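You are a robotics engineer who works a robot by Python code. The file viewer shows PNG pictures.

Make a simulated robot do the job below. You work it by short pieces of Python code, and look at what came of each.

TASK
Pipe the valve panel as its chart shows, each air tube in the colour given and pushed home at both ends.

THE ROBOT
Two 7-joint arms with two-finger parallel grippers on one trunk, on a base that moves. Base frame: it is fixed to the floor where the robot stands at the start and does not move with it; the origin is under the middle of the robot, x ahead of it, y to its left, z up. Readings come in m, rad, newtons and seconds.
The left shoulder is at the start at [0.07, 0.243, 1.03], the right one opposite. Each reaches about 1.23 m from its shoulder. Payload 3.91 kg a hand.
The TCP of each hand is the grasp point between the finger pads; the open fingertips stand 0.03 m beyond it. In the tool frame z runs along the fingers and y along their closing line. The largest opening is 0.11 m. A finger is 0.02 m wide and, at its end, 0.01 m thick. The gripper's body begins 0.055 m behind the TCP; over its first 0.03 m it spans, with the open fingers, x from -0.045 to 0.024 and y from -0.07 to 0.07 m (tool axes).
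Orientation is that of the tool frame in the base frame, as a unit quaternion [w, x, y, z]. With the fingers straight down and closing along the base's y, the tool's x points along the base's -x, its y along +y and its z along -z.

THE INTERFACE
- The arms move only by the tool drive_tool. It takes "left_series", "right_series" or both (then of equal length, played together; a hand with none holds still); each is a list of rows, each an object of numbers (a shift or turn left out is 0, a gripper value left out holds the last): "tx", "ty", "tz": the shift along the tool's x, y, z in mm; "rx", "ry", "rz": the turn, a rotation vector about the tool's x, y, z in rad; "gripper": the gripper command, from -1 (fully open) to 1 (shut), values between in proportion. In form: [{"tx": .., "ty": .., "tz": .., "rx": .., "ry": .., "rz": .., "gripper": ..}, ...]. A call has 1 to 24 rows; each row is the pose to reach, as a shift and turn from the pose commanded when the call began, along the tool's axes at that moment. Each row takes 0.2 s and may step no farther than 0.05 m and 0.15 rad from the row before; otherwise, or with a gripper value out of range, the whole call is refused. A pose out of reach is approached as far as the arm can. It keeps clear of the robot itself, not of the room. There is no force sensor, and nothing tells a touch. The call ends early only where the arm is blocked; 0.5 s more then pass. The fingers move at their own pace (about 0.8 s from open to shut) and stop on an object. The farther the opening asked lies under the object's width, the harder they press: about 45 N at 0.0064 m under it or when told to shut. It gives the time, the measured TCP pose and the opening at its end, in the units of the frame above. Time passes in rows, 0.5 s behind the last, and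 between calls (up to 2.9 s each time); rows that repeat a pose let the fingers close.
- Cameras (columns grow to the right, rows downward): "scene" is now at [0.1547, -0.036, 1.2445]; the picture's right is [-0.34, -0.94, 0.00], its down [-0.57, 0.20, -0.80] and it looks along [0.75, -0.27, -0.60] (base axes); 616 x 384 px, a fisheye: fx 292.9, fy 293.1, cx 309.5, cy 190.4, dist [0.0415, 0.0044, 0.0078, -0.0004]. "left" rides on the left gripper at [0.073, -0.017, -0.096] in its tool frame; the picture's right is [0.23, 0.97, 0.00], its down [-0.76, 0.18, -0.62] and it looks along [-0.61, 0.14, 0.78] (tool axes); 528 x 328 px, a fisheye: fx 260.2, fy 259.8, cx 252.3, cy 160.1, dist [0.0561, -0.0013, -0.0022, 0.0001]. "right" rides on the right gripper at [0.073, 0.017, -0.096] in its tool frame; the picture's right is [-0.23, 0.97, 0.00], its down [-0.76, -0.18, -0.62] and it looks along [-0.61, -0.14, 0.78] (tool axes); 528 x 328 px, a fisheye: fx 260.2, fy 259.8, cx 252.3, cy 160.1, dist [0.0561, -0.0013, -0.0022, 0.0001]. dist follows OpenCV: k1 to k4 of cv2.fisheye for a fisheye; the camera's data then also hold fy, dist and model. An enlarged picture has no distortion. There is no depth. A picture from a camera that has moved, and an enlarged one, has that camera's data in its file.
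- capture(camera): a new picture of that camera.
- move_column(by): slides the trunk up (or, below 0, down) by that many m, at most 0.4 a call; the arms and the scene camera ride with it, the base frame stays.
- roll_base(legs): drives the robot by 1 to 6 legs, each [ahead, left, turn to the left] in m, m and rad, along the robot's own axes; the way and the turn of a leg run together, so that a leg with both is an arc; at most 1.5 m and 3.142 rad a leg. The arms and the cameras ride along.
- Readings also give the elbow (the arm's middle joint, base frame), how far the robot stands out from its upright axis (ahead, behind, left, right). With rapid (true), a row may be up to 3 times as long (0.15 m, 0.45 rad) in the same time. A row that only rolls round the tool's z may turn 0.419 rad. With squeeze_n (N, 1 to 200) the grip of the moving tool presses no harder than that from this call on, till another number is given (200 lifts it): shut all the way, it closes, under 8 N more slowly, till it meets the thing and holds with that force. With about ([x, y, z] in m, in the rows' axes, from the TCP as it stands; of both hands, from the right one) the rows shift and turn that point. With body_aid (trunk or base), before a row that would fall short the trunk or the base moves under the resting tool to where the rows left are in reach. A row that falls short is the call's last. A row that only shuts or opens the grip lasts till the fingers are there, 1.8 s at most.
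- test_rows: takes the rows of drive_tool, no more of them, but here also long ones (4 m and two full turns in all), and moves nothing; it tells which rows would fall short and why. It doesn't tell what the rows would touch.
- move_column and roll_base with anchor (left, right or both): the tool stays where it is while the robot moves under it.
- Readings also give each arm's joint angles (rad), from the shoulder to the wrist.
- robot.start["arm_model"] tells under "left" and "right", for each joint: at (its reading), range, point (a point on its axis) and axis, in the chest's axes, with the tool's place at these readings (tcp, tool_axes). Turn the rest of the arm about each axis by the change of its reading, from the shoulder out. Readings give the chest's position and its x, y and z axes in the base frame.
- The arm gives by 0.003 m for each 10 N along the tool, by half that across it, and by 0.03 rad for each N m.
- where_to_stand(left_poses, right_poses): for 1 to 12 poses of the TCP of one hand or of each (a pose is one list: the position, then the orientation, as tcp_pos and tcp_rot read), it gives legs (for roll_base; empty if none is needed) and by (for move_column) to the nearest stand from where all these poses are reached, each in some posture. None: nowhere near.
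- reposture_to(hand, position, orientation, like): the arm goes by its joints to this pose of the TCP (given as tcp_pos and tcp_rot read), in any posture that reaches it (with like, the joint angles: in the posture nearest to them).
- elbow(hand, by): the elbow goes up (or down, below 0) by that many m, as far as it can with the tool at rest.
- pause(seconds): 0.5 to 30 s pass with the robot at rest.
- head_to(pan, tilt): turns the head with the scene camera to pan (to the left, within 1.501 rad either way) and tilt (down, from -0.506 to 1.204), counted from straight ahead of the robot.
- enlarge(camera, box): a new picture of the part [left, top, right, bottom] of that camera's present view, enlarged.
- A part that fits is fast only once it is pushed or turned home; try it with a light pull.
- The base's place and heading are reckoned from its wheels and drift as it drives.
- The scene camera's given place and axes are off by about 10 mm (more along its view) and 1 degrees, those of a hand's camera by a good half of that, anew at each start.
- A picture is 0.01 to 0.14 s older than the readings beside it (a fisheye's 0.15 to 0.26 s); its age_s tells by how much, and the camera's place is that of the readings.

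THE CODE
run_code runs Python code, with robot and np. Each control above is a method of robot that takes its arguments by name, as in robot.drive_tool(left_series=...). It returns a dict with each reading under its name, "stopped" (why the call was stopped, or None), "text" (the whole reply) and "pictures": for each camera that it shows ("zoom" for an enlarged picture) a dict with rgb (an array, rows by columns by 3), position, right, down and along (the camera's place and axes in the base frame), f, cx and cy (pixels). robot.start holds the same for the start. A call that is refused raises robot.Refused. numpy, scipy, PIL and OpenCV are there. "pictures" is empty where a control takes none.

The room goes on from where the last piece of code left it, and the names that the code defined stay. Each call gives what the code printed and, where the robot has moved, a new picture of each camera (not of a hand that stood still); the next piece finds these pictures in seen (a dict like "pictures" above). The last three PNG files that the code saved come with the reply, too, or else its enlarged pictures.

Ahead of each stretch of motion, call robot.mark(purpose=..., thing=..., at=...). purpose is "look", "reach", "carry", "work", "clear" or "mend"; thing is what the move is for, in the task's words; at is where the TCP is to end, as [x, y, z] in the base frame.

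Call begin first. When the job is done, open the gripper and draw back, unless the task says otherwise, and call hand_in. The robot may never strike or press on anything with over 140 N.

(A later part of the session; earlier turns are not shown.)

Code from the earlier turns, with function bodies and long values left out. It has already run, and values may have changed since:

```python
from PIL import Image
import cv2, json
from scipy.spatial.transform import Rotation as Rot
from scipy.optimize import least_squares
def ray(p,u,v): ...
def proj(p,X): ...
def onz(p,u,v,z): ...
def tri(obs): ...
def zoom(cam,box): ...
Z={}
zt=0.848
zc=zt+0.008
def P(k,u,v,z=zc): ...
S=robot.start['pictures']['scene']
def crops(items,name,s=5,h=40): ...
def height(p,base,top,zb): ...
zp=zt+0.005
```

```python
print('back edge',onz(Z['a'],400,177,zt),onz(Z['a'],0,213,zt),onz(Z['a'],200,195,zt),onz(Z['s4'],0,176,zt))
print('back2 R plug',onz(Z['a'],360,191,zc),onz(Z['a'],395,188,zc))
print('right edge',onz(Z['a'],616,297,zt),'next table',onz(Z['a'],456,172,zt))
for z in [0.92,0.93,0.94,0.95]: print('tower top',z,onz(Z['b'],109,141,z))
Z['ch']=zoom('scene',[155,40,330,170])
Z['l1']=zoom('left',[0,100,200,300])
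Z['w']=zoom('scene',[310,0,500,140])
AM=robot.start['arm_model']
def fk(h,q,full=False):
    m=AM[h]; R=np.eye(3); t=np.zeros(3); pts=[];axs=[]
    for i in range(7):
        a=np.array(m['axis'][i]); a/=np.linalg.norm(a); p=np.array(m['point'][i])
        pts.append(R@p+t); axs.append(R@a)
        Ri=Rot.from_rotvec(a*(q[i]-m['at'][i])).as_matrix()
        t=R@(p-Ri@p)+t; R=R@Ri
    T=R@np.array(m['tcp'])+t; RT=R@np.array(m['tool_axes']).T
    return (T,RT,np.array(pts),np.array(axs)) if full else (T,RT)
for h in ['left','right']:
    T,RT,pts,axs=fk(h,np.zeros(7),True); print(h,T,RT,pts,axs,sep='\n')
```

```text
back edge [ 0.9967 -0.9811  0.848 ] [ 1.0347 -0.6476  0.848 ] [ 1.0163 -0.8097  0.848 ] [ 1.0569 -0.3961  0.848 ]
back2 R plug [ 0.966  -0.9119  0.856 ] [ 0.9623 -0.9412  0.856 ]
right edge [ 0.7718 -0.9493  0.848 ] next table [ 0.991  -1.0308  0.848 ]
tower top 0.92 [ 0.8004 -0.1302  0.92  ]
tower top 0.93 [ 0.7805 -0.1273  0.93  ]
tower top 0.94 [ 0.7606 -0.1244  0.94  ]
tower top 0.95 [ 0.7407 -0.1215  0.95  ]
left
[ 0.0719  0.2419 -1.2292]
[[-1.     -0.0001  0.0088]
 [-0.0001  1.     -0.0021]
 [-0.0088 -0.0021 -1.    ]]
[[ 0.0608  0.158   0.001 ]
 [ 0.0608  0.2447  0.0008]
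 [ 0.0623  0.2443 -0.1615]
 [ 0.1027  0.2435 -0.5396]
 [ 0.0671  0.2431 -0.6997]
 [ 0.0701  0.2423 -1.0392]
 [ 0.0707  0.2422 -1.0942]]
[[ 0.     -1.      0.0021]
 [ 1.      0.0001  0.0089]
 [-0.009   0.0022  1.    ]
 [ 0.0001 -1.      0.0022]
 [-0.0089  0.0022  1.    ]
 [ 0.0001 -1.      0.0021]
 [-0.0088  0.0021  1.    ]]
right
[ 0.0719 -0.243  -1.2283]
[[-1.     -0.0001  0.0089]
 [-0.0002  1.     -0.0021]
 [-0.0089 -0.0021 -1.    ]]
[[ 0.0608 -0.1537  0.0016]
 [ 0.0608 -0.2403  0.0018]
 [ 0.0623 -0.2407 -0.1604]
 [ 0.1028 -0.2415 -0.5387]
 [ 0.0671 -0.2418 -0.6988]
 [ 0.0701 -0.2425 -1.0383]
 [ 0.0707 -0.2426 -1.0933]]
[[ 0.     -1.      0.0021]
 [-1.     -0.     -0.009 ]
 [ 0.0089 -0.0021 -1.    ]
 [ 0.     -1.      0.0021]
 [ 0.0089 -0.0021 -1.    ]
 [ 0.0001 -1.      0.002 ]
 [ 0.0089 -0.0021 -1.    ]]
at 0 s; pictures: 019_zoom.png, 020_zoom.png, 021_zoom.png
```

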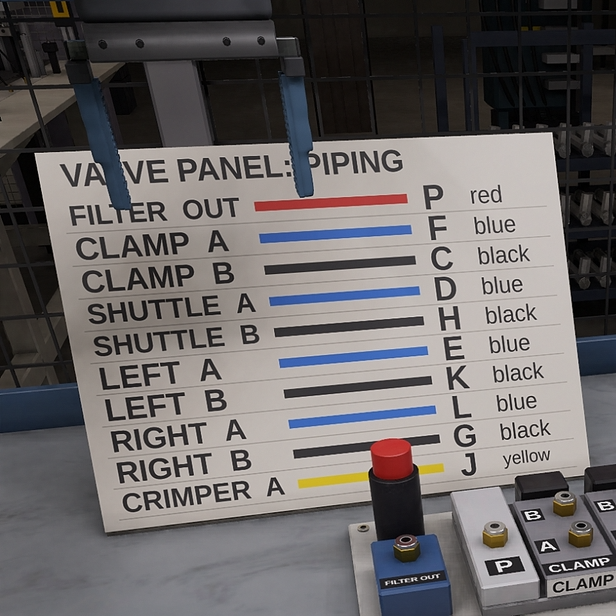

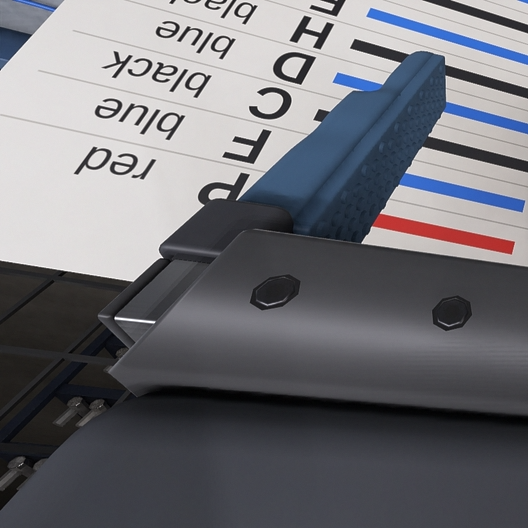

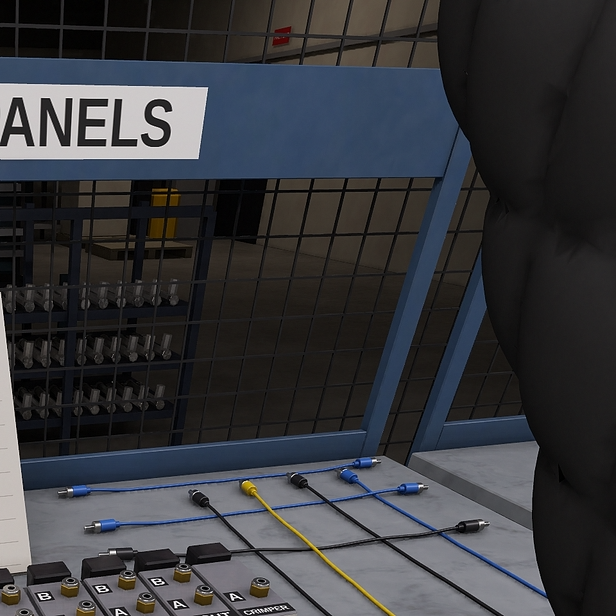

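```python
D=np.deg2rad
def Rft(phi,th):
    h=np.array([np.cos(D(phi)),np.sin(D(phi)),0]); up=np.array([0,0,1.])
    z=-np.cos(D(th))*up+np.sin(D(th))*h; x=np.cos(D(th))*h+np.sin(D(th))*up
    return np.column_stack([x,np.cross(z,x),z])
def q2R(q): return Rot.from_quat([q[1],q[2],q[3],q[0]]).as_matrix()
def R2q(R):
    q=Rot.from_matrix(R).as_quat(); return [float(q[3]),float(q[0]),float(q[1]),float(q[2])]
LIM={h:np.array(AM[h]['range']) for h in AM}
def _rod(a,t):
    K=np.array([[0,-a[2],a[1]],[a[2],0,-a[0]],[-a[1],a[0],0]]); return np.eye(3)+np.sin(t)*K+(1-np.cos(t))*K@K
_AX={h:np.array(AM[h]['axis'])/np.linalg.norm(AM[h]['axis'],axis=1)[:,None] for h in AM}
_PT={h:np.array(AM[h]['point']) for h in AM}
def fk(h,q,full=False):
    m=AM[h]; R=np.eye(3); t=np.zeros(3); pts=[];axs=[]
    for i in range(7):
        a=_AX[h][i]; p=_PT[h][i]
        pts.append(R@p+t); axs.append(R@a)
        Ri=_rod(a,q[i]-m['at'][i])
        t=R@(p-Ri@p)+t; R=R@Ri
    T=R@np.array(m['tcp'])+t; RT=R@np.array(m['tool_axes']).T
    return (T,RT,np.array(pts),np.array(axs)) if full else (T,RT)
CH_R=np.array(robot.start['chest axes']).T
def ik(h,p,R,q0,chest,iters=60,null=0.0):
    pc=CH_R.T@(p-chest); Rc=CH_R.T@R; q=np.array(q0,float); lo,hi=LIM[h].T; mid=(lo+hi)/2; hw=(hi-lo)/2
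    for it in range(iters):
        T,RT,pts,axs=fk(h,q,True)
        e=np.r_[pc-T,0.3*Rot.from_matrix(Rc@RT.T).as_rotvec()]
        J=np.vstack([np.cross(axs,T-pts).T,0.3*axs.T])
        Jp=J.T@np.linalg.inv(J@J.T+1e-4*np.eye(6))
        dq=Jp@e
        if null and it<iters-6:
            g=-((q-mid)/hw)**5; dq=dq+null*(np.eye(7)-Jp@J)@g
        elif np.linalg.norm(e)<2e-5: break
        n=np.abs(dq).max()
        if n>0.3: dq*=0.3/n
        q=np.clip(q+dq,lo,hi)
    T,RT,pts,axs=fk(h,q,True)
    e=np.r_[pc-T,0.3*Rot.from_matrix(Rc@RT.T).as_rotvec()]
    return q,np.linalg.norm(e),np.min(np.r_[q-lo,hi-q]),(CH_R@pts.T).T+chest
GZ=0.026
def tcp_of(g,phi,th):
    R=Rft(phi,th); return np.array(g,float)-GZ*R[:,2],R
AL=45
keyL={'red':([0.643,0.275,zc],90,AL),'redIns':([0.696,-0.118,0.915],150,AL-90),'blueF':([0.466,0.252,zc],84,AL),'F':([0.52,-0.245,0.915],174,AL-90),
'blackF':([0.408,-0.382,zc],84,AL),'C':([0.532,-0.116,0.915],174,AL-90),'back2':([1.01,-0.456,zc],84,AL),'yellow':([0.49,-0.612,zc],170,AL),'across':([0.826,-0.428,zc],80,AL),'blueR':([0.473,-0.807,zc],174,AL),'L':([0.5,-0.46,0.915],174,AL-90)}
keyR={'red':([0.642,-0.028,zc],-90,AL),'P':([0.693,-0.185,0.915],-96,AL-90),'blueF':([0.422,-0.21,zc],-96,AL),'clA':([0.672,-0.246,0.915],-80,AL-90),
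'blackF':([0.361,-0.835,zc],-96,AL),'back2':([0.966,-0.912,zc],-96,AL),'shB':([0.712,-0.305,0.915],-45,AL-90),'yellow':([0.933,-0.69,zc],-10,AL),'across':([0.745,-0.88,zc],-100,AL),'blueR':([0.923,-0.85,zc],-6,AL),'riA':([0.655,-0.41,0.915],-10,AL-90)}
import time
t0=time.time()
for by,dz in [(-0.35,0.15),(-0.35,0.3)]:
  chest=np.array([0.0084,by,1.028+dz]); print('--',by,dz)
  for h,keys,seeds in [('left',keyL,[[1.5,0.5,-0.8,1.5,1.5,-1.5,0],[1.5,0.5,-0.8,1.5,-1.5,1.5,0]]),('right',keyR,[[1.5,0.5,0.8,1.5,1.5,-1.5,0],[1.5,0.5,0.8,1.5,-1.5,1.5,0]])]:
    for n,(g,ph,th) in keys.items():
        p,R=tcp_of(g,ph,th); s=''
        for sd in seeds:
            q,e,m,pts=ik(h,p,R,sd,chest,50,0.5); s+=' | e%.3f m%.2f %s elb %s'%(e,m,np.round(q,1),np.round(pts[3],2))
        print(h[0],n,s)
print(time.time()-t0)
```

```text
-- -0.35 0.15
l red  | e0.000 m0.17 [ 1.4  1.3 -1.7  2.   0.8 -1.8 -0.9] elb [0.25 0.4  1.14] | e0.000 m0.18 [ 1.4  1.3 -1.7  2.  -2.3  1.8  2.3] elb [0.25 0.4  1.14]
l redIns  | e0.000 m0.25 [ 0.8  1.1 -1.   2.3  0.9 -1.   0.6] elb [0.28 0.37 1.02] | e0.000 m0.25 [ 1.3  1.2 -1.5  2.3 -2.3  0.9 -2.4] elb [0.3  0.38 1.12]
l blueF  | e0.000 m0.15 [ 0.8  1.6 -1.2  2.4  0.7 -1.8 -0.8] elb [0.11 0.43 1.16] | e0.000 m0.15 [ 0.7  1.6 -1.1  2.4 -2.5  1.8  2.3] elb [0.11 0.43 1.16]
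l F  | e0.067 m0.00 [ 1.2  0.8 -1.6  2.5  0.4 -1.7  1.6] elb [0.44 0.27 1.05] | e0.068 m0.00 [ 1.6  0.8 -1.9  2.5 -2.7  1.6 -1.3] elb [0.48 0.25 1.16]
l blackF  | e0.000 m0.33 [ 1.8 -0.1 -2.1  2.1  1.8 -1.7  0.4] elb [ 0.59 -0.18  1.29] | e0.066 m0.00 [ 2.4 -0.4 -2.4  2.2 -0.8  1.   3. ] elb [ 0.41 -0.34  1.53]
l C  | e0.088 m0.00 [ 0.8  1.2 -1.2  2.5  0.5 -1.4  1.3] elb [0.25 0.39 1.04] | e0.089 m0.00 [ 1.1  1.2 -1.4  2.5 -2.7  1.4 -1.8] elb [0.26 0.39 1.08]
l back2  | e0.086 m0.00 [ 1.4 -0.4 -1.6  0.   0.7 -1.7 -1.2] elb [ 0.54 -0.35  1.09] | e0.050 m0.11 [ 1.5 -0.3 -1.9  0.4 -2.   1.8  2.1] elb [ 0.57 -0.29  1.11]
l yellow  | e0.000 m0.36 [ 1.3  0.  -1.6  1.5  2.1 -1.6  1.4] elb [ 0.6  -0.14  1.06] | e0.000 m0.39 [ 1.4 -0.  -1.7  1.5 -0.9  1.6 -1.8] elb [ 0.6  -0.15  1.1 ]
l across  | e0.000 m0.18 [ 1.7 -0.  -2.1  1.3  1.5 -1.8 -0.5] elb [ 0.61 -0.16  1.21] | e0.000 m0.21 [ 1.7 -0.1 -2.1  1.3 -1.6  1.8  2.7] elb [ 0.61 -0.17  1.22]
l blueR  | e0.000 m0.04 [ 1.3 -0.4 -1.6  1.1  2.1 -1.7  1.4] elb [ 0.54 -0.33  1.04] | e0.000 m0.04 [ 1.4 -0.4 -1.7  1.1 -1.   1.6 -1.8] elb [ 0.55 -0.33  1.07]
l L  | e0.000 m0.12 [ 1.6  0.2 -1.9  2.4  0.7 -1.7  2.1] elb [ 0.61 -0.04  1.21] | e0.000 m0.12 [ 1.9  0.1 -2.1  2.4 -2.3  1.5 -0.8] elb [ 0.59 -0.1   1.34]
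r red  | e0.332 m0.00 [ 0.4 -0.4 -0.5  1.3  1.8  2.   1.6] elb [ 0.31 -0.36  0.75] | e0.043 m0.00 [ 1.7 -0.4 -2.1  1.1 -1.3  1.9  3. ] elb [ 0.55 -0.35  1.21]
r P  | e0.000 m0.62 [ 1.   0.4 -1.1  1.9  1.3 -1.1 -0.2] elb [ 0.51 -0.79  0.93] | e0.000 m0.20 [ 0.7  0.2 -0.8  1.9 -2.1  1.5  2.8] elb [ 0.44 -0.69  0.8 ]
r blueF  | e0.182 m0.00 [-0.2 -0.4 -0.7  1.9  1.4  2.   1.4] elb [ 0.01 -0.36  0.69] | e0.093 m0.00 [ 2.4 -0.4 -2.4  1.9 -0.6  1.1  3. ] elb [ 0.44 -0.36  1.5 ]
r clA  | e0.000 m0.62 [ 1.   0.5 -1.1  1.9  1.6 -1.2 -0.6] elb [ 0.49 -0.84  0.95] | e0.000 m0.44 [ 1.1  0.6 -1.3  1.9 -1.5  1.1  2.6] elb [ 0.51 -0.85  0.99]
r blackF  | e0.068 m0.00 [ 2.1 -0.4  2.6  2.5  0.5 -0.3  1.3] elb [ 0.53 -0.4   1.4 ] | e0.048 m0.00 [ 0.9  1.4 -1.4  2.5 -2.3  2.   2.8] elb [ 0.16 -1.12  1.12]
r back2  | e0.011 m0.00 [ 1.8 -0.1  2.6  1.   2.8 -0.9 -1.3] elb [ 0.6  -0.57  1.27] | e0.000 m0.36 [ 1.6  0.6 -1.9  1.  -2.1  1.6  2.1] elb [ 0.52 -0.89  1.16]
r shB  | e0.000 m0.51 [ 1.2  0.5 -1.3  1.6  2.  -1.5 -1.3] elb [ 0.53 -0.82  1.01] | e0.000 m0.68 [ 1.4  0.5 -1.6  1.6 -0.9  1.3  1.7] elb [ 0.55 -0.83  1.11]
r yellow  | e0.034 m0.00 [ 2.  -0.4  2.5  1.7 -0.7 -0.6  1.3] elb [ 0.55 -0.4   1.34] | e0.000 m0.37 [ 1.3  0.9 -1.5  1.7 -2.5  1.1  1.2] elb [ 0.42 -1.    1.09]
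r across  | e0.063 m0.00 [ 2.1 -0.2  2.6  1.7  2.6 -0.5 -1. ] elb [ 0.56 -0.49  1.4 ] | e0.000 m0.15 [ 1.6  1.  -2.   1.7 -2.1  1.9  2.5] elb [ 0.4  -1.02  1.18]
r blueR  | e0.000 m0.13 [ 0.8 -0.3  0.9  1.6 -0.3 -1.4  2.4] elb [ 0.47 -0.47  0.84] | e0.000 m0.49 [ 1.   1.1 -1.2  1.6 -2.4  0.9  0.8] elb [ 0.32 -1.05  1.04]
r riA  | e0.000 m0.27 [ 1.4  0.6 -1.6  1.7  2.2 -1.7 -1.9] elb [ 0.54 -0.86  1.11] | e0.219 m0.00 [ 2.2 -0.4  2.6  1.7  0.8  1.5 -0.3] elb [ 0.51 -0.4   1.43]
-- -0.35 0.3
l red  | e0.000 m0.30 [ 1.1  1.2 -1.6  1.8  0.7 -1.7 -0.8] elb [0.27 0.39 1.22] | e0.000 m0.32 [ 1.2  1.2 -1.7  1.8 -2.4  1.7  2.4] elb [0.28 0.38 1.23]
l redIns  | e0.000 m0.37 [ 0.6  1.  -0.9  2.1  0.6 -0.9  0.6] elb [0.25 0.35 1.09] | e0.000 m0.30 [ 0.9  1.1 -1.4  2.1 -2.6  0.8 -2.3] elb [0.29 0.36 1.17]
l blueF  | e0.000 m0.29 [ 0.7  1.4 -1.3  2.2  0.5 -1.7 -0.7] elb [0.15 0.42 1.24] | e0.000 m0.22 [ 0.7  1.4 -1.3  2.2 -2.6  1.7  2.4] elb [0.15 0.42 1.24]
l F  | e0.000 m0.05 [ 0.4  0.8 -1.1  2.5 -0.  -1.6  1.2] elb [0.25 0.24 0.95] | e0.048 m0.00 [ 1.3  0.8 -2.   2.5 -2.9  1.5 -1.3] elb [0.46 0.24 1.2 ]
l blackF  | e0.000 m0.27 [ 1.5 -0.1 -2.2  2.   1.6 -1.7  0.4] elb [ 0.61 -0.17  1.28] | e0.172 m0.00 [ 1.5 -0.1 -2.2  2.  -1.5  1.7  3. ] elb [ 0.6  -0.18  1.29]
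l C  | e0.000 m0.03 [ 0.4  1.1 -1.   2.5  0.1 -1.3  1.2] elb [0.19 0.36 1.08] | e0.060 m0.00 [ 0.5  1.1 -1.2  2.5 -2.9  1.3 -1.8] elb [0.21 0.37 1.11]
l back2  | e0.092 m0.00 [ 1.2 -0.4 -1.6  0.   0.8 -1.6 -1.1] elb [ 0.53 -0.35  1.17] | e0.085 m0.13 [ 1.3 -0.3 -1.9  0.3 -2.1  1.7  2.2] elb [ 0.56 -0.29  1.18]
l yellow  | e0.000 m0.38 [ 1.2 -0.  -1.7  1.4  1.9 -1.6  1.3] elb [ 0.56 -0.15  1.11] | e0.000 m0.37 [ 1.2 -0.  -1.8  1.4 -1.1  1.6 -1.9] elb [ 0.57 -0.16  1.14]
l across  | e0.000 m0.19 [ 1.4 -0.1 -2.   1.1  1.2 -1.8 -0.5] elb [ 0.6  -0.17  1.22] | e0.000 m0.21 [ 1.4 -0.1 -2.   1.1 -1.9  1.8  2.6] elb [ 0.6  -0.18  1.23]
l blueR  | e0.000 m0.01 [ 1.1 -0.4 -1.6  0.9  1.9 -1.7  1.3] elb [ 0.49 -0.35  1.1 ] | e0.000 m0.00 [ 1.1 -0.4 -1.7  0.9 -1.2  1.6 -1.9] elb [ 0.5  -0.35  1.12]
l L  | e0.000 m0.25 [ 0.1  0.1 -0.9  2.3 -0.5 -1.7  0.7] elb [ 0.13 -0.09  0.79] | e0.000 m0.25 [ 1.6  0.  -2.2  2.3 -2.6  1.6 -0.7] elb [ 0.61 -0.12  1.34]
r red  | e1.114 m0.00 [ 0.9 -0.4  1.5  1.7  2.9 -1.4 -1.3] elb [ 0.48 -0.41  1.02] | e0.042 m0.00 [ 1.3 -0.4 -2.   0.9 -1.7  2.   3. ] elb [ 0.53 -0.35  1.19]
r P  | e0.000 m0.72 [ 0.8  0.4 -1.1  1.8  1.1 -1.1 -0.4] elb [ 0.44 -0.77  0.97] | e0.000 m0.39 [ 0.5  0.2 -0.8  1.8 -2.2  1.3  2.6] elb [ 0.37 -0.69  0.89]
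r blueF  | e0.882 m0.00 [ 2.4 -0.4  2.6  2.5  2.9 -0.5  0.4] elb [ 0.42 -0.4   1.69] | e0.185 m0.00 [ 1.5 -0.2 -2.1  1.8 -1.4  1.7  3. ] elb [ 0.59 -0.46  1.27]
r clA  | e0.000 m0.72 [ 0.8  0.5 -1.1  1.8  1.4 -1.1 -0.7] elb [ 0.44 -0.82  1.  ] | e0.000 m0.60 [ 0.8  0.5 -1.1  1.8 -1.7  1.1  2.4] elb [ 0.44 -0.82  1.01]
r blackF  | e0.200 m0.00 [ 1.4 -0.4  2.3  2.4  2.7  0.4 -0.5] elb [ 0.57 -0.4   1.22] | e0.004 m0.00 [ 0.5  1.3 -1.3  2.4 -2.6  2.   2.8] elb [ 0.17 -1.1   1.18]
r back2  | e0.007 m0.00 [ 1.6 -0.   2.6  0.8  2.9 -0.9 -1.3] elb [ 0.61 -0.59  1.3 ] | e0.000 m0.50 [ 1.4  0.6 -1.9  0.8 -2.1  1.5  2.1] elb [ 0.53 -0.85  1.22]
r shB  | e0.000 m0.56 [ 1.   0.5 -1.3  1.5  1.9 -1.4 -1.5] elb [ 0.51 -0.8   1.09] | e0.000 m0.71 [ 1.2  0.5 -1.5  1.5 -1.1  1.3  1.6] elb [ 0.53 -0.81  1.15]
r yellow  | e0.046 m0.00 [ 1.7 -0.4  2.4  1.6 -0.4 -0.6  1.3] elb [ 0.58 -0.4   1.36] | e0.000 m0.18 [ 1.1  0.8 -1.5  1.6 -2.7  0.9  1.3] elb [ 0.42 -0.97  1.16]
r across  | e0.058 m0.00 [ 1.8 -0.2  2.6  1.6  2.6 -0.5 -0.9] elb [ 0.6  -0.5   1.42] | e0.000 m0.25 [ 1.3  0.9 -1.8  1.6 -2.2  1.8  2.5] elb [ 0.41 -1.    1.24]
r blueR  | e0.006 m0.00 [ 1.2 -0.4  1.7  1.5 -0.5 -1.   1.7] elb [ 0.55 -0.41  1.16] | e0.000 m0.32 [ 0.8  1.  -1.   1.5 -2.5  0.8  0.8] elb [ 0.32 -1.02  1.1 ]
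r riA  | e0.000 m0.33 [ 1.3  0.5 -1.6  1.5  2.  -1.7 -2. ] elb [ 0.53 -0.84  1.18] | e0.204 m0.00 [ 1.9 -0.4  2.6  1.6  0.9  1.4 -0.3] elb [ 0.56 -0.4   1.47]
2.641958236694336
at 0 s; pictures: none, as the robot has not moved
```

```python
SEED={'left':np.array([1.1,0.6,-1.5,1.8,1.0,-1.5,0.]),'right':np.array([1.1,0.6,-1.5,1.7,1.2,-1.4,-1.0])}
def best(h,g,ph,th,chest,yaw=0):
    p,R=tcp_of(g,ph,th)
    if yaw:
        Y=Rot.from_euler('z',-yaw).as_matrix(); p=chest+Y@(p-chest); R=Y@R
    q,e,m,pts=ik(h,p,R,SEED[h],chest,40,0.6)
    return (m if e<1e-3 else -e),q,pts
jobs={'red':[('left',[0.643,0.275,zc],90,45),('right',[0.642,-0.028,zc],-90,45),('left',[0.696,-0.118,0.915],120,-45),('right',[0.693,-0.185,0.915],-96,-45)],
'blueF':[('left',[0.466,0.252,zc],84,45),('right',[0.422,-0.21,zc],-96,45),('left',[0.52,-0.245,0.915],174,-45),('right',[0.672,-0.246,0.915],-96,-45)]}
for by in [0,0.08,-0.08]:
  for dz in [0.15,0.25,0.35]:
    chest=np.array([0.0084,by,1.028+dz])
    print(by,dz,{n:[round(float(best(h,g,ph,th,chest)[0]),2) for h,g,ph,th in js] for n,js in jobs.items()})
jobs2={'yellow':[('left',[0.49,-0.612,zc],170,45),('right',[0.933,-0.69,zc],-10,45),('left',[0.507,-0.375,0.915],174,-45),('right',[0.655,-0.465,0.915],-40,-45)],
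'across':[('left',[0.826,-0.428,zc],80,45),('right',[0.745,-0.88,zc],-100,45),('left',[0.532,-0.116,0.915],174,-45),('right',[0.718,-0.25,0.915],-90,-45)],
'back2':[('left',[1.01,-0.456,zc],84,45),('right',[0.966,-0.912,zc],-96,45),('left',[0.528,-0.16,0.915],174,-45),('right',[0.666,-0.30,0.915],-55,-45)],
'blueR':[('left',[0.473,-0.807,zc],174,45),('right',[0.923,-0.85,zc],-6,45),('left',[0.5,-0.46,0.915],174,-45),('right',[0.655,-0.41,0.915],-10,-45)],
'blackF':[('left',[0.408,-0.382,zc],84,45),('right',[0.361,-0.835,zc],-96,45),('left',[0.515,-0.29,0.915],174,-45),('right',[0.70,-0.415,0.915],-30,-45)]}
for bx,by in [(0,-0.5),(0,-0.62),(-0.08,-0.55),(0.04,-0.62)]:
  for dz in [0.2,0.33,0.45]:
    chest=np.array([0.0084+bx,by,1.028+dz])
    print(bx,by,dz,{n:[round(float(best(h,g,ph,th,chest)[0]),2) for h,g,ph,th in js] for n,js in jobs2.items()})
```

```text
0 0.15 {'red': [0.19, 0.25, 0.47, 0.51], 'blueF': [0.1, 0.11, 0.32, 0.49]}
0 0.25 {'red': [0.2, 0.25, 0.53, 0.57], 'blueF': [0.19, 0.21, 0.14, 0.56]}
0 0.35 {'red': [0.22, 0.24, 0.63, 0.67], 'blueF': [0.17, 0.22, 0.34, 0.65]}
0.08 0.15 {'red': [0.23, 0.25, 0.55, 0.55], 'blueF': [0.17, 0.05, 0.23, 0.55]}
0.08 0.25 {'red': [0.23, 0.25, 0.61, 0.62], 'blueF': [0.26, 0.16, 0.16, 0.62]}
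0.08 0.35 {'red': [0.23, 0.24, 0.71, 0.71], 'blueF': [0.22, 0.16, 0.25, 0.71]}
-0.08 0.15 {'red': [0.15, 0.23, 0.41, 0.5], 'blueF': [0.06, 0.19, 0.24, 0.46]}
-0.08 0.25 {'red': [0.17, 0.23, 0.47, 0.56], 'blueF': [0.11, 0.29, 0.11, 0.52]}
-0.08 0.35 {'red': [0.2, 0.22, 0.57, 0.66], 'blueF': [0.11, 0.26, 0.42, 0.62]}
0 -0.5 0.2 {'yellow': [0.4, 0.8, -0.06, 0.54], 'across': [0.24, 0.18, -0.02, 0.69], 'back2': [0.22, 0.26, -0.04, 0.71], 'blueR': [0.34, 0.81, -0.03, 0.32], 'blackF': [0.18, -0.01, -0.08, 0.43]}
0 -0.5 0.33 {'yellow': [0.42, 0.91, 0.06, 0.58], 'across': [0.25, 0.23, 0.13, 0.66], 'back2': [-0.01, 0.34, 0.09, 0.69], 'blueR': [0.31, 0.95, 0.11, 0.36], 'blackF': [0.25, 0.09, 0.04, 0.47]}
0 -0.5 0.45 {'yellow': [0.42, 0.95, 0.25, 0.6], 'across': [0.27, 0.29, 0.31, 0.62], 'back2': [-0.05, 0.46, 0.28, 0.64], 'blueR': [0.27, 1.1, 0.3, 0.39], 'blackF': [0.21, 0.12, 0.24, 0.49]}
0 -0.62 0.2 {'yellow': [0.39, 0.71, -0.09, 0.57], 'across': [0.24, 0.2, 0.11, 0.49], 'back2': [0.25, 0.22, 0.05, 0.51], 'blueR': [0.43, 0.79, -0.09, 0.32], 'blackF': [0.06, 0.05, -0.06, 0.45]}
0 -0.62 0.33 {'yellow': [0.42, 0.81, 0.03, 0.61], 'across': [0.27, 0.23, 0.24, 0.47], 'back2': [0.35, 0.29, 0.19, 0.49], 'blueR': [0.44, 0.93, 0.03, 0.36], 'blackF': [0.18, 0.22, 0.07, 0.48]}
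0 -0.62 0.45 {'yellow': [0.43, 0.78, 0.23, 0.63], 'across': [0.3, 0.27, 0.42, 0.42], 'back2': [-0.02, 0.4, 0.37, 0.44], 'blueR': [0.44, 1.03, 0.23, 0.38], 'blackF': [0.14, 0.19, 0.26, 0.48]}
-0.08 -0.55 0.2 {'yellow': [0.33, 0.87, 0.02, 0.48], 'across': [0.24, 0.2, 0.16, 0.55], 'back2': [-0.03, 0.29, 0.12, 0.57], 'blueR': [0.34, 1.0, 0.05, 0.24], 'blackF': [0.25, 0.14, 0.03, 0.35]}
-0.08 -0.55 0.33 {'yellow': [0.36, 0.87, 0.16, 0.52], 'across': [0.27, 0.25, 0.29, 0.52], 'back2': [-0.06, -0.01, 0.25, 0.53], 'blueR': [0.36, 1.05, 0.19, 0.28], 'blackF': [0.23, 0.17, 0.17, 0.39]}
-0.08 -0.55 0.45 {'yellow': [0.37, 0.78, 0.34, 0.54], 'across': [0.33, 0.3, 0.46, 0.46], 'back2': [-0.11, -0.06, 0.42, 0.47], 'blueR': [0.31, 1.0, 0.37, 0.29], 'blackF': [0.2, 0.18, 0.35, 0.41]}
0.04 -0.62 0.2 {'yellow': [0.42, 0.66, -0.14, 0.61], 'across': [0.24, 0.2, 0.05, 0.51], 'back2': [0.24, 0.22, -0.01, 0.53], 'blueR': [0.46, 0.69, -0.13, 0.37], 'blackF': [-0.0, -0.01, -0.12, 0.49]}
0.04 -0.62 0.33 {'yellow': [0.44, 0.76, -0.02, 0.64], 'across': [0.26, 0.23, 0.19, 0.49], 'back2': [0.3, 0.27, 0.13, 0.51], 'blueR': [0.47, 0.83, -0.02, 0.4], 'blackF': [0.17, 0.17, 0.01, 0.52]}
0.04 -0.62 0.45 {'yellow': [0.45, 0.83, 0.18, 0.66], 'across': [0.28, 0.26, 0.37, 0.45], 'back2': [0.4, 0.35, 0.32, 0.47], 'blueR': [0.47, 1.01, 0.18, 0.42], 'blackF': [0.13, 0.18, 0.21, 0.53]}
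at 0 s; pictures: none, as the robot has not moved
```

```python
from PIL import ImageDraw
CAL={c:np.zeros(6) for c in ['scene','left','right']}   # mount corrections in camera axes: shift, turn
def camRt(p,cam,cal=None):
    c=CAL[cam] if cal is None else cal
    R=np.column_stack([p['right'],p['down'],p['along']]); U,_,V=np.linalg.svd(R); R=U@V
    return R@Rot.from_rotvec(c[3:]).as_matrix(), np.array(p['position'])+R@c[:3]
def fix(p,cam=None):
    cam=cam or p['cam']; R,t=camRt(p,cam); o=dict(p); o.update(position=t,right=R[:,0],down=R[:,1],along=R[:,2]); return o
def zoom(cam,box):
    p=robot.enlarge(camera=cam,box=[int(round(b)) for b in box])['pictures']['zoom']; p['cam']=cam; return p
def cap(cam):
    p=robot.capture(camera=cam)['pictures'][cam]; p['cam']=cam; return p
def zoom_at(cam,X,half=None,p=None):
    p=p or cap(cam); H,W=p['rgb'].shape[:2]; half=half or W/12
    u,v=proj(fix(p,cam),X); u=np.clip(u,half,W-half); v=np.clip(v,half,H-half)
    return zoom(cam,[u-half,v-half,u+half,v+half])
def projN(p,X):
    c=(X-p['position'])@np.column_stack([p['right'],p['down'],p['along']])
    return np.stack([p['cx']+p['f']*c[...,0]/c[...,2],p['cy']+p.get('fy',p['f'])*c[...,1]/c[...,2]],-1)
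def rect(p,C,half,res,e1=np.array([0,-1.,0]),e2=np.array([-1.,0,0])):
    n=int(round(half/res)); a=np.arange(-n,n+1)*res
    X=np.array(C)+a[None,:,None]*e1+a[:,None,None]*e2
    uv=projN(fix(p),X).astype(np.float32)
    return cv2.remap(p['rgb'],uv[...,0],uv[...,1],cv2.INTER_CUBIC,borderValue=(128,128,128)),X
def find_hole(p,C,search=0.012):
    res=0.0001; im,X=rect(p,C,search+0.008,res); g=im.astype(np.float32).mean(2)
    a=np.arange(-60,61)*res; r=np.hypot(a[:,None],a[None,:])
    T=np.where(r<0.0030,-1/np.sum(r<0.0030),0)+np.where((r>0.0040)&(r<0.0056),1/np.sum((r>0.0040)&(r<0.0056)),0)
    gl=np.log(g+15); sc=cv2.filter2D(gl,-1,T.astype(np.float32))
    n=g.shape[0]//2; k=int(search/res); sub=sc[n-k:n+k+1,n-k:n+k+1]; i,j=np.unravel_index(sub.argmax(),sub.shape); i+=n-k; j+=n-k
    c=np.array([j,i],float); gs=cv2.GaussianBlur(g,(0,0),1.0)
    for _ in range(3):
        th=np.linspace(0,2*np.pi,72,endpoint=False); rr=np.arange(10,56,0.5)
        mx=(c[0]+np.cos(th)[:,None]*rr).astype(np.float32); my=(c[1]+np.sin(th)[:,None]*rr).astype(np.float32)
        pr=cv2.remap(gs,mx,my,cv2.INTER_LINEAR); lo=np.median(pr[:,:16]); hi=np.median(pr[:,64:84],axis=1); mid=(lo+hi)/2
        pts=[]
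        for t,row,m in zip(th,pr,mid):
            w=np.where((row[:-1]<m)&(row[1:]>=m))[0]
            if len(w):
                w=w[np.argmin(abs(rr[w]-33))]; rad=rr[w]+0.5*(m-row[w])/(row[w+1]-row[w]); pts.append(c+rad*np.array([np.cos(t),np.sin(t)]))
        pts=np.array(pts)
        if len(pts)<20: return None
        s=least_squares(lambda x:np.hypot(*(pts-x[:2]).T)-x[2],[*c,33],loss='soft_l1',f_scale=0.5); c=s.x[:2]
    Xh=np.array(C)+(c[0]-n)*res*np.array([0,-1.,0])+(c[1]-n)*res*np.array([-1.,0,0])
    vis=cv2.circle(im.copy(),(int(c[0]*8),int(c[1]*8)),int(s.x[2]*8),(255,0,0),1,cv2.LINE_AA,3)
    ci=c.astype(int); vis=cv2.getRectSubPix(vis,(160,160),(float(ci[0]),float(ci[1])))
    return dict(X=Xh,uv=projN(fix(p),Xh),r=s.x[2]*res,rms=float(np.std(s.fun))*res,score=float(sub.max()),vis=vis)
def sheet(ims,name,cols=5,labels=None):
    h=max(i.shape[0] for i in ims); w=max(i.shape[1] for i in ims); cols=min(cols,len(ims)); rows=(len(ims)+cols-1)//cols
    out=np.zeros((rows*h,cols*w,3),np.uint8)
    for k,im in enumerate(ims):
        im=np.ascontiguousarray(im).copy()
        if labels: cv2.putText(im,str(labels[k]),(3,14),cv2.FONT_HERSHEY_SIMPLEX,0.5,(0,255,0),1,cv2.LINE_AA)
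        out[(k//cols)*h:(k//cols)*h+im.shape[0],(k%cols)*w:(k%cols)*w+im.shape[1]]=im
    Image.fromarray(out).save(name)
zf=0.898
px={'C':(86,282),'D':(141,273),'E':(194,265),'F':(246,256),'G':(295,248),'H':(344,239),'J':(391,232),'K':(436,224),'L':(481,217),
'FO':(43,173),'P':(112,162),'clA':(177,161),'clB':(165,139),'shA':(235,154),'shB':(220,132),'leA':(292,146),'leB':(274,125),'riA':(347,139),'riB':(327,119),'crA':(399,132)}
PT={k:onz(Z['s3'],*v,zf) for k,v in px.items()}
PORTS=list(px)
OBS=[]
def add_obs(p,name,uv,sig=0.0005,tag=''):
    b=np.array([(uv[0]-p['cx'])/p['f'],(uv[1]-p['cy'])/p.get('fy',p['f']),1.]); b/=np.linalg.norm(b)
    OBS.append(dict(cam=p['cam'],pose={k:np.array(p[k]) for k in ['position','right','down','along']},b=b,name=name,sig=sig,tag=tag))
def look_holes(cam,names,tag,search=0.006,add=True,half=None):
    p0=cap(cam); H,W=p0['rgb'].shape[:2]; out={}; zs=[]
    for n in names:
        u,v=proj(fix(p0),PT[n])
        if not(8<u<W-8 and 8<v<H-8) or (PT[n]-p0['position'])@p0['along']<0: continue
        z=None
        for zz in zs:
            uu=projN(fix(zz),PT[n]); m=zz['f']*(search+0.008)/np.linalg.norm(PT[n]-p0['position'])
            if m<uu[0]<zz['rgb'].shape[1]-m and m<uu[1]<zz['rgb'].shape[0]-m: z=zz
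        if z is None: z=zoom_at(cam,PT[n],half,p0); zs.append(z)
        f=find_hole(z,PT[n],search)
        if f is None: continue
        f['ok']=f['score']>0.6 and f['rms']<0.00025 and 0.0027<f['r']<0.0040; f['z']=z; out[n]=f
        if add and f['ok']: add_obs(z,n,f['uv'],tag=tag)
    return out
def report(out,name='holes.png'):
    for n,f in out.items(): print(n,f['X'],'d',np.round((f['X']-PT[n])[:2]*1000,1),'r %.2f rms %.2f sc %.2f'%(f['r']*1e3,f['rms']*1e3,f['score']),f['ok'])
    if out: sheet([f['vis'] for f in out.values()],name,7,list(out))
o=look_holes('scene',PORTS,'s0'); report(o)
for n,f in o.items():
    if f['ok']: PT[n]=f['X']
ST0={'sc':[zoom('scene',b) for b in ([60,185,162,287],[170,160,272,262],[30,260,132,362],[300,215,400,290],[320,90,422,192],[400,85,502,187],[410,170,512,272])],
     'l':[zoom('left',b) for b in ([0,0,88,88],[60,0,148,88],[0,130,88,218],[150,0,528,120])]}
```

```text
C [ 0.5341 -0.1163  0.898 ] d [-0.5 -0. ] r 3.37 rms 0.08 sc 1.45 True
D [ 0.5299 -0.1598  0.898 ] d [-0.4 -0.3] r 3.37 rms 0.07 sc 1.41 True
E [ 0.5256 -0.2033  0.898 ] d [ 0.1 -1.1] r 3.36 rms 0.08 sc 1.36 True
F [ 0.5215 -0.2468  0.898 ] d [-0.2 -0.9] r 3.35 rms 0.08 sc 1.38 True
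G [ 0.5173 -0.2902  0.898 ] d [-0.3 -2.1] r 3.34 rms 0.08 sc 1.40 True
H [ 0.5135 -0.3336  0.898 ] d [-1.  -1.2] r 3.34 rms 0.08 sc 1.39 True
J [ 0.5093 -0.377   0.898 ] d [-0.2 -1.9] r 3.31 rms 0.08 sc 1.38 True
K [ 0.5051 -0.4204  0.898 ] d [-1.  -2.1] r 3.31 rms 0.09 sc 1.39 True
L [ 0.501  -0.4637  0.898 ] d [-0.4 -2. ] r 3.31 rms 0.09 sc 1.41 True
FO [ 0.6998 -0.1186  0.898 ] d [ 1.8 -0.9] r 3.24 rms 0.12 sc 1.34 True
P [ 0.6965 -0.1855  0.898 ] d [ 1.4 -0.2] r 3.51 rms 0.07 sc 1.02 True
clA [ 0.6757 -0.2467  0.898 ] d [-0.  -0.8] r 3.31 rms 0.09 sc 1.61 True
clB [ 0.7221 -0.2508  0.898 ] d [ 2.3 -1.1] r 3.45 rms 0.09 sc 1.26 True
shA [ 0.6703 -0.3071  0.898 ] d [ 1.6 -2.1] r 3.26 rms 0.11 sc 1.42 True
shB [ 0.7165 -0.3113  0.898 ] d [ 2.1 -2.2] r 3.24 rms 0.13 sc 1.45 True
leA [ 0.6641 -0.3675  0.898 ] d [ 0.5 -1.4] r 3.23 rms 0.13 sc 1.40 True
leB [ 0.7105 -0.3716  0.898 ] d [ 1.5 -2. ] r 3.21 rms 0.11 sc 1.41 True
riA [ 0.6584 -0.428   0.898 ] d [ 1.1 -1.5] r 3.18 rms 0.12 sc 1.39 True
riB [ 0.7047 -0.4321  0.898 ] d [ 2.8 -2.2] r 3.15 rms 0.16 sc 1.37 True
crA [ 0.6528 -0.4884  0.898 ] d [ 1.  -2.4] r 3.24 rms 0.13 sc 1.37 True
at 0 s; pictures: holes.png
```

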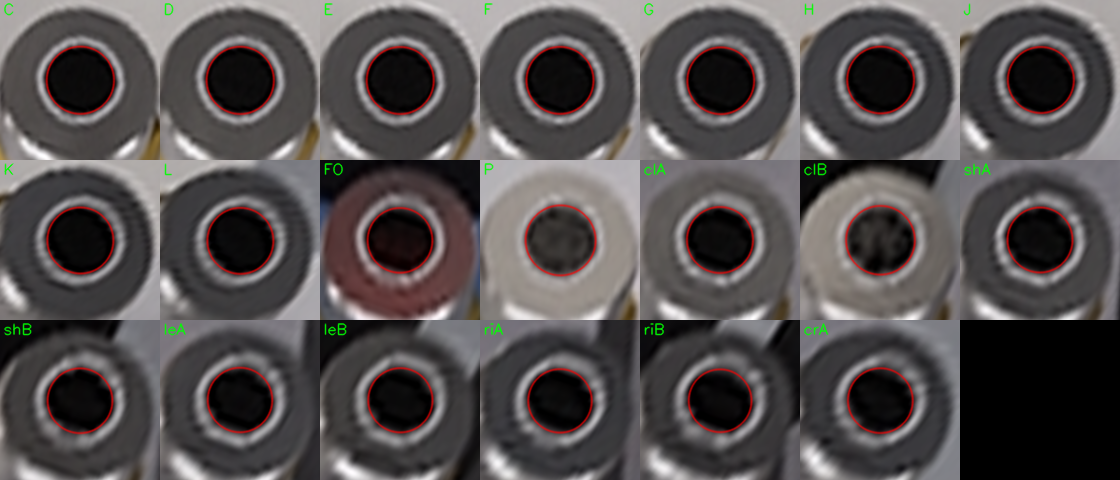

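```python
ST={}
def upd(r):
    for k,v in r.items():
        if k not in('pictures','text'): ST[k]=v
    if r.get('stopped'): print('STOPPED',r['stopped'])
    return r
upd(robot.start)
def pose(h): return np.array(ST[h+'_tcp_pos']),q2R(ST[h+'_tcp_rot'])
def show():
    for h in ['left','right']:
        p,R=pose(h); print(h,'tcp',p,'g',p+GZ*R[:,2],'w',ST[h+'_gripper_width'],'q',np.round(ST[h+'_joint angles'],2),'elb',np.round(ST[h+'_elbow'],2))
    print('t',ST['time_s'],'chest',ST['chest position'],'base',ST['robot x, y, heading'],'head',ST['head pan, tilt'])
robot.mark(purpose='reach',thing='red air tube',at=[0.86,-0.04,1.46])
r=upd(robot.move_column(by=0.33)); print(r['text']); 
```

```text
time_s: 4.5
left_tcp_pos: [0.8601, -0.0421, 1.4623]
left_tcp_rot: [-0.001, 0.0, 1.0, 0.0]
left_gripper_width: 0.1098
left_joint angles: [1.772, 0.264, -1.285, 1.281, -1.48, 1.944, -2.079]
left_elbow: [0.5891, 0.3505, 1.4755]
right_tcp_pos: [0.0811, -0.6492, 1.5647]
right_tcp_rot: [0.0, 0.0, 1.0, 0.001]
right_gripper_width: 0.1099
right_joint angles: [2.285, 0.124, 0.88, 2.133, 0.689, 1.587, 0.62]
right_elbow: [0.4569, -0.3397, 1.7264]
trunk travel left (down, up): [-0.805, 0.135]
robot x, y, heading: [0.0019, 0.0001, 0.001]
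stands out: [0.923, 0.27, 0.44, 0.72]
chest position: [0.013, -0.0032, 1.3558]
chest axes: [[1.0, 0.0, -0.0092], [0.0, 1.0, 0.0021], [0.0092, -0.0021, 1.0]]
head pan, tilt: [-0.342, 0.635]
at 5 s; pictures: scene, right, left
```

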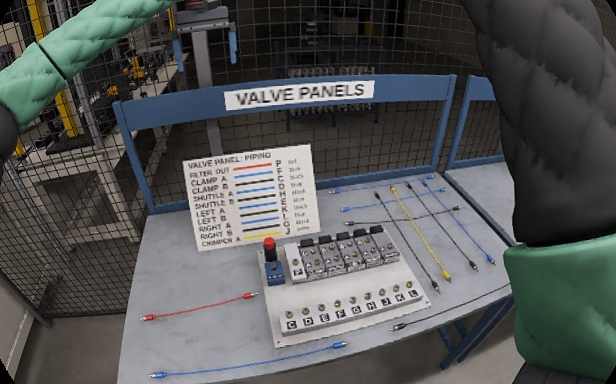

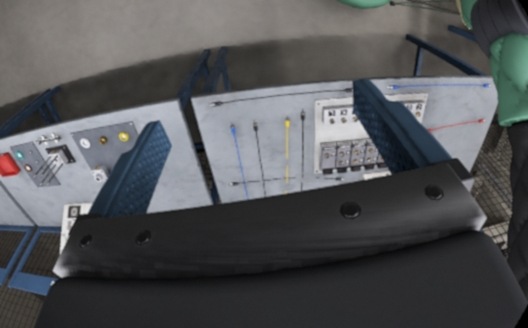

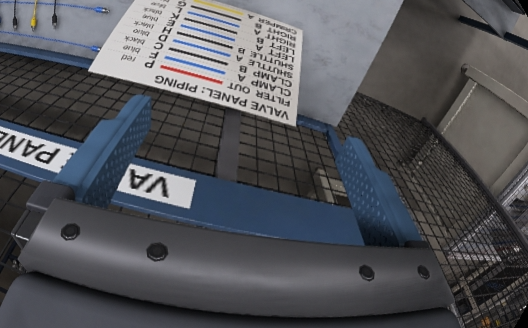

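```python
o=look_holes('scene',PORTS,'s1',search=0.015); report(o)
def triO(name):
    L=[o for o in OBS if o['name']==name]; A=np.zeros((3,3));b=np.zeros(3)
    for o in L:
        R,t=camRt(o['pose'],o['cam']); d=R@o['b']; M=np.eye(3)-np.outer(d,d); A+=M; b+=M@t
    return np.linalg.solve(A,b) if len(L)>1 else None
for n in PORTS: print(n,triO(n))
Z['w2']=zoom('scene',[320,60,500,240]); Z['ch2']=zoom('scene',[170,135,330,295])
Image.fromarray(np.hstack([Z['w2']['rgb'],Z['ch2']['rgb']])).save('w.png')
```

```text
C [ 0.5301 -0.1151  0.898 ] d [-3.9  1.2] r 3.37 rms 0.06 sc 1.17 True
D [ 0.5261 -0.1582  0.898 ] d [-3.9  1.6] r 3.36 rms 0.05 sc 1.25 True
E [ 0.522  -0.2013  0.898 ] d [-3.6  2. ] r 3.33 rms 0.05 sc 1.33 True
F [ 0.5179 -0.2444  0.898 ] d [-3.6  2.3] r 3.30 rms 0.06 sc 1.39 True
G [ 0.5139 -0.2875  0.898 ] d [-3.5  2.7] r 3.30 rms 0.06 sc 1.44 True
H [ 0.5099 -0.3306  0.898 ] d [-3.6  3. ] r 3.29 rms 0.06 sc 1.44 True
J [ 0.5057 -0.3737  0.898 ] d [-3.5  3.3] r 3.28 rms 0.05 sc 1.43 True
K [ 0.5017 -0.4167  0.898 ] d [-3.5  3.6] r 3.29 rms 0.06 sc 1.45 True
L [ 0.4977 -0.4599  0.898 ] d [-3.3  3.9] r 3.30 rms 0.06 sc 1.50 True
FO [ 0.6952 -0.1174  0.898 ] d [-4.6  1.2] r 3.26 rms 0.07 sc 1.45 True
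P [ 0.6919 -0.1838  0.898 ] d [-4.6  1.8] r 3.26 rms 0.07 sc 1.59 True
clA [ 0.671  -0.2445  0.898 ] d [-4.6  2.2] r 3.27 rms 0.08 sc 1.55 True
clB [ 0.717  -0.2487  0.898 ] d [-5.1  2.1] r 3.32 rms 0.08 sc 1.45 True
shA [ 0.6655 -0.3045  0.898 ] d [-4.8  2.6] r 3.21 rms 0.06 sc 1.50 True
shB [ 0.7114 -0.3088  0.898 ] d [-5.1  2.5] r 3.31 rms 0.07 sc 1.41 True
leA [ 0.6597 -0.3646  0.898 ] d [-4.5  3. ] r 3.24 rms 0.08 sc 1.49 True
leB [ 0.7056 -0.3688  0.898 ] d [-4.9  2.8] r 3.31 rms 0.08 sc 1.38 True
riA [ 0.654  -0.4246  0.898 ] d [-4.4  3.4] r 3.21 rms 0.09 sc 1.44 True
riB [ 0.7    -0.4288  0.898 ] d [-4.7  3.3] r 3.21 rms 0.09 sc 1.41 True
crA [ 0.6485 -0.4847  0.898 ] d [-4.4  3.7] r 3.15 rms 0.10 sc 1.46 True
C [ 0.526  -0.1144  0.9054]
D [ 0.522  -0.157   0.9054]
E [ 0.5181 -0.1997  0.9051]
F [ 0.5141 -0.2424  0.905 ]
G [ 0.5101 -0.285   0.905 ]
H [ 0.5061 -0.3275  0.9051]
J [ 0.5022 -0.3702  0.9049]
K [ 0.4982 -0.4129  0.9048]
L [ 0.4944 -0.4558  0.9045]
FO [ 0.6903 -0.1169  0.9041]
P [ 0.687  -0.1827  0.9041]
clA [ 0.6661 -0.2426  0.9044]
clB [ 0.7117 -0.2468  0.9044]
shA [ 0.6605 -0.3019  0.9046]
shB [ 0.7061 -0.3062  0.9044]
leA [ 0.655  -0.3616  0.9042]
leB [ 0.7007 -0.3657  0.9041]
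riA [ 0.6495 -0.4211  0.9041]
riB [ 0.6952 -0.4253  0.904 ]
crA [ 0.6442 -0.4807  0.904 ]
at 5 s; pictures: holes.png, w.png
```

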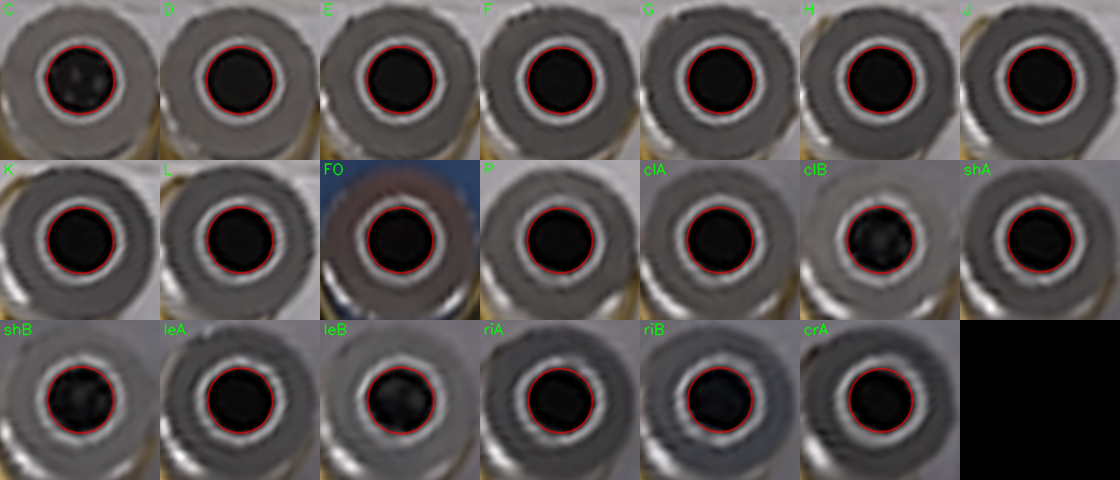

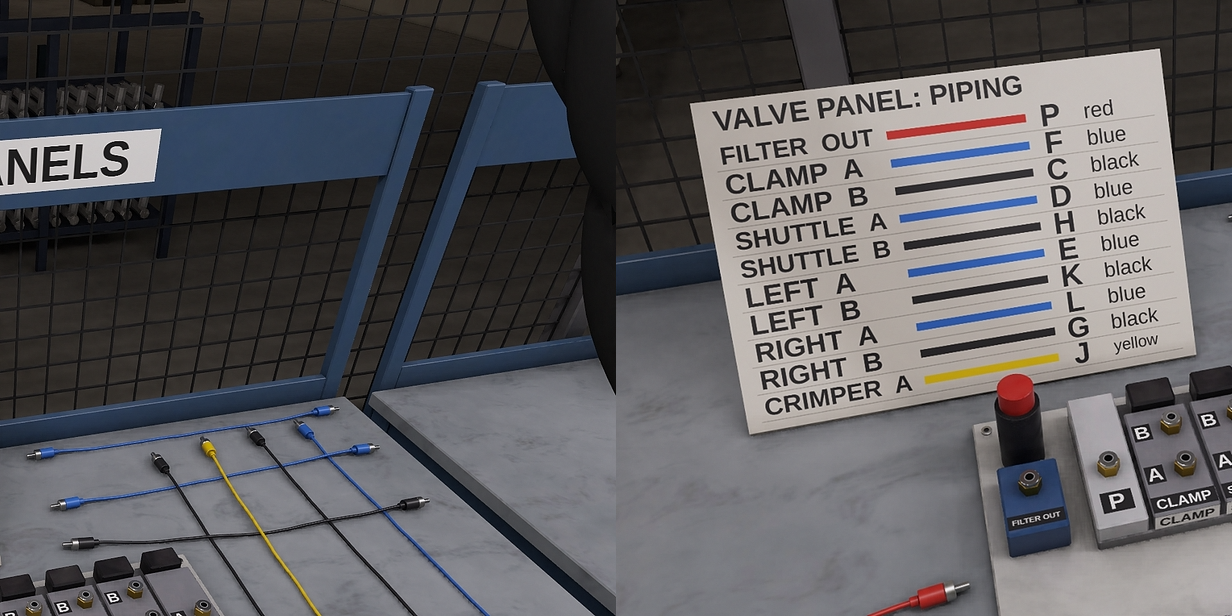

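```python
print('chart TR',tri([(Z['ch'],553,133),(Z['ch2'],1159-616,48)]))
print('chart TL',tri([(Z['ch'],35,152),(Z['ch2'],690-616,103)]))
print('chart BL',tri([(Z['ch'],105,531),(Z['ch2'],750-616,434)]))
print('chart BR',tri([(Z['b'],503,196),(Z['ch2'],1196-616,356)]))
print('tower',tri([(Z['b'],109,141),(Z['ch2'],1015-616,387)]))
print('rail top R',tri([(Z['a'],364,127),(Z['w2'],326,378)]))
print('board bottom R',tri([(Z['w'],443,177),(Z['w2'],386,175)]))
print('table corner',tri([(Z['a'],400,177),(Z['w2'],343,397)]))
print('back2 R',tri([(Z['a'],360,191),(Z['w2'],323,411)]))
print('back2 L',tri([(Z['s2'],303,158),(Z['w2'],45,454)]))
print('red R tip',tri([(Z['s6'],562,180),(Z['ch2'],970-616,585)]))
Z['rd1']=zoom('scene',[120,270,222,372]); Z['rd2']=zoom('scene',[200,245,302,347])
Image.fromarray(np.hstack([Z['rd1']['rgb'],Z['rd2']['rgb']])).save('w.png')
```

```text
chart TR (array([ 0.9708, -0.3288,  1.1134]), [0.0010175535736260976, 0.0010175535736262021])
chart TL (array([1.0083, 0.0887, 1.1155]), [0.0005026428226576939, 0.0005026428226577267])
chart BL (array([0.8562, 0.1031, 0.8591]), [0.00013252605780205204, 0.00013252605780209362])
chart BR (array([ 0.8213, -0.314 ,  0.8504]), [0.0002624751795900187, 0.00026247517958978605])
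tower (array([ 0.7515, -0.1229,  0.9446]), [0.00019621257322242653, 0.00019621257322242729])
rail top R (array([ 1.0009, -0.9345,  0.8902]), [0.0005182363833707845, 0.0005182363833708792])
board bottom R (array([ 1.0075, -0.9374,  1.2085]), [0.0003213602545122235, 0.00032136025451210635])
table corner (array([ 0.9926, -0.9755,  0.8502]), [0.0006600466167396732, 0.0006600466167396997])
back2 R (array([ 0.9625, -0.9086,  0.8576]), [0.00029918384140594574, 0.00029918384140608376])
back2 L (array([ 1.0033, -0.4541,  0.8591]), [0.0010067408743947473, 0.0010067408743944957])
red R tip (array([ 0.6415, -0.0541,  0.8564]), [0.0007107890330736696, 0.0007107890330736665])
at 5 s; pictures: w.png
```

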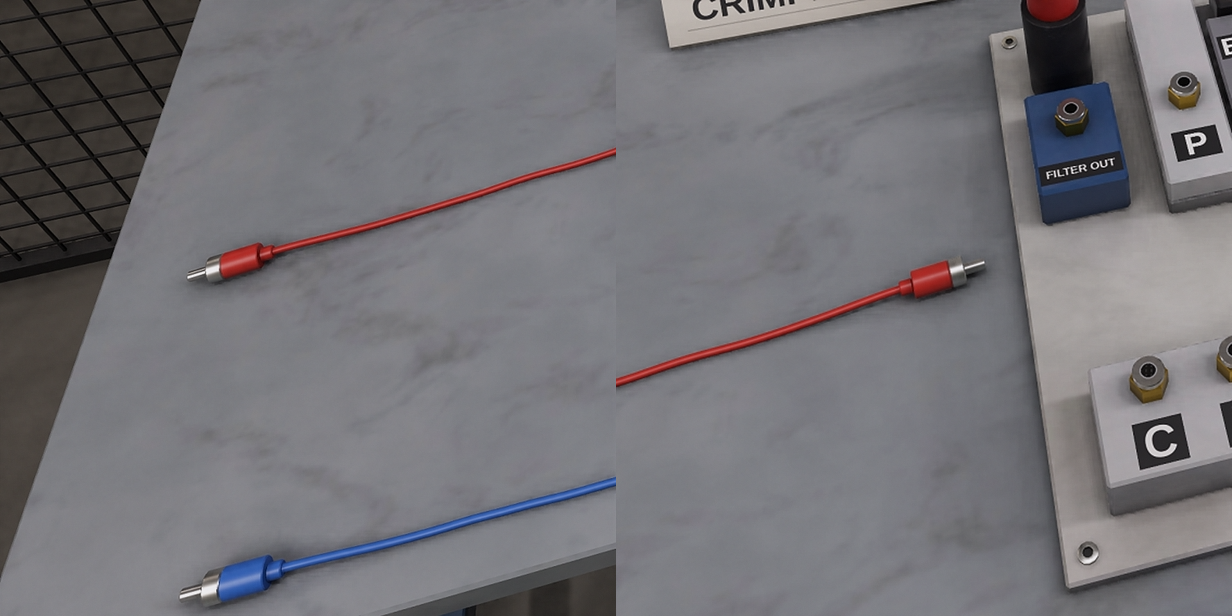

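```python
zt=0.850; zc=zt+0.008
for n in PORTS: PT[n]=triO(n)
def chest(): return np.array(ST['chest position'])
for h,g,ph,th in [('left',[0.64,0.31,1.10],90,-5),('right',[0.64,-0.10,1.10],-90,35),('right',[0.62,-0.35,1.15],-90,20)]:
    m,q,pts=best(h,g,ph,th,chest()); print(h,m,q,pts[3],pts[5])
    q0=np.array(ST[h+'_joint angles'])
    for s in np.linspace(0,1,9):
        T,RT,p,a=fk(h,q0+s*(q-q0),True); print('   ',np.round(CH_R@T+chest(),2),np.round(CH_R@p[3]+chest(),2))
FG={}
FG['l1']=zoom('left',[95,80,183,168]); FG['l2']=zoom('left',[310,120,398,208]); FG['r1']=zoom('right',[105,105,193,193]); FG['r2']=zoom('right',[330,65,418,153])
sheet([FG[k]['rgb'] for k in FG],'w.png',2)
```

```text
left 0.3934363121275628 [ 1.4465  1.149  -1.5103  2.1198  1.5494 -1.4802 -0.6036] [0.3274 0.7197 1.3272] [0.64   0.3289 1.3152]
    [ 0.85 -0.04  1.47] [0.59 0.35 1.47]
    [ 0.82 -0.08  1.45] [0.58 0.41 1.45]
    [ 0.8  -0.09  1.48] [0.56 0.46 1.42]
    [ 0.82 -0.07  1.51] [0.54 0.51 1.4 ]
    [ 0.86 -0.    1.51] [0.51 0.56 1.38]
    [0.9  0.08 1.44] [0.47 0.61 1.36]
    [0.89 0.17 1.32] [0.43 0.65 1.35]
    [0.8  0.25 1.2 ] [0.38 0.69 1.33]
    [0.64 0.31 1.13] [0.33 0.72 1.33]
right 0.30475278737704947 [ 1.8943  0.3857 -2.0966  1.9863  1.6575 -1.7024 -0.0744] [ 0.5663 -0.4173  1.502 ] [0.64   0.0239 1.277 ]
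    [ 0.07 -0.65  1.57] [ 0.46 -0.34  1.72]
    [-0.06 -0.61  1.71] [ 0.47 -0.35  1.71]
    [-0.12 -0.46  1.89] [ 0.49 -0.35  1.69]
    [-0.07 -0.2   2.01] [ 0.5  -0.35  1.67]
    [0.1  0.07 2.  ] [ 0.52 -0.36  1.65]
    [0.34 0.24 1.83] [ 0.53 -0.37  1.61]
    [0.54 0.26 1.56] [ 0.55 -0.38  1.58]
    [0.64 0.13 1.29] [ 0.56 -0.4   1.54]
    [ 0.64 -0.09  1.12] [ 0.57 -0.42  1.5 ]
right 0.2603104049629368 [ 1.82    1.0649 -1.8709  2.1823  1.4635 -1.7468 -0.4783] [ 0.3605 -0.6994  1.4182] [ 0.6199 -0.2762  1.353 ]
    [ 0.07 -0.65  1.57] [ 0.46 -0.34  1.72]
    [-0.08 -0.62  1.67] [ 0.47 -0.39  1.7 ]
    [-0.16 -0.49  1.83] [ 0.47 -0.44  1.67]
    [-0.09 -0.29  1.96] [ 0.47 -0.49  1.64]
    [ 0.12 -0.09  2.  ] [ 0.46 -0.53  1.6 ]
    [0.4 0.  1.9] [ 0.45 -0.58  1.55]
    [ 0.62 -0.03  1.66] [ 0.43 -0.62  1.51]
    [ 0.7  -0.17  1.39] [ 0.4  -0.66  1.46]
    [ 0.62 -0.34  1.17] [ 0.36 -0.7   1.42]
at 5 s; pictures: w.png
```

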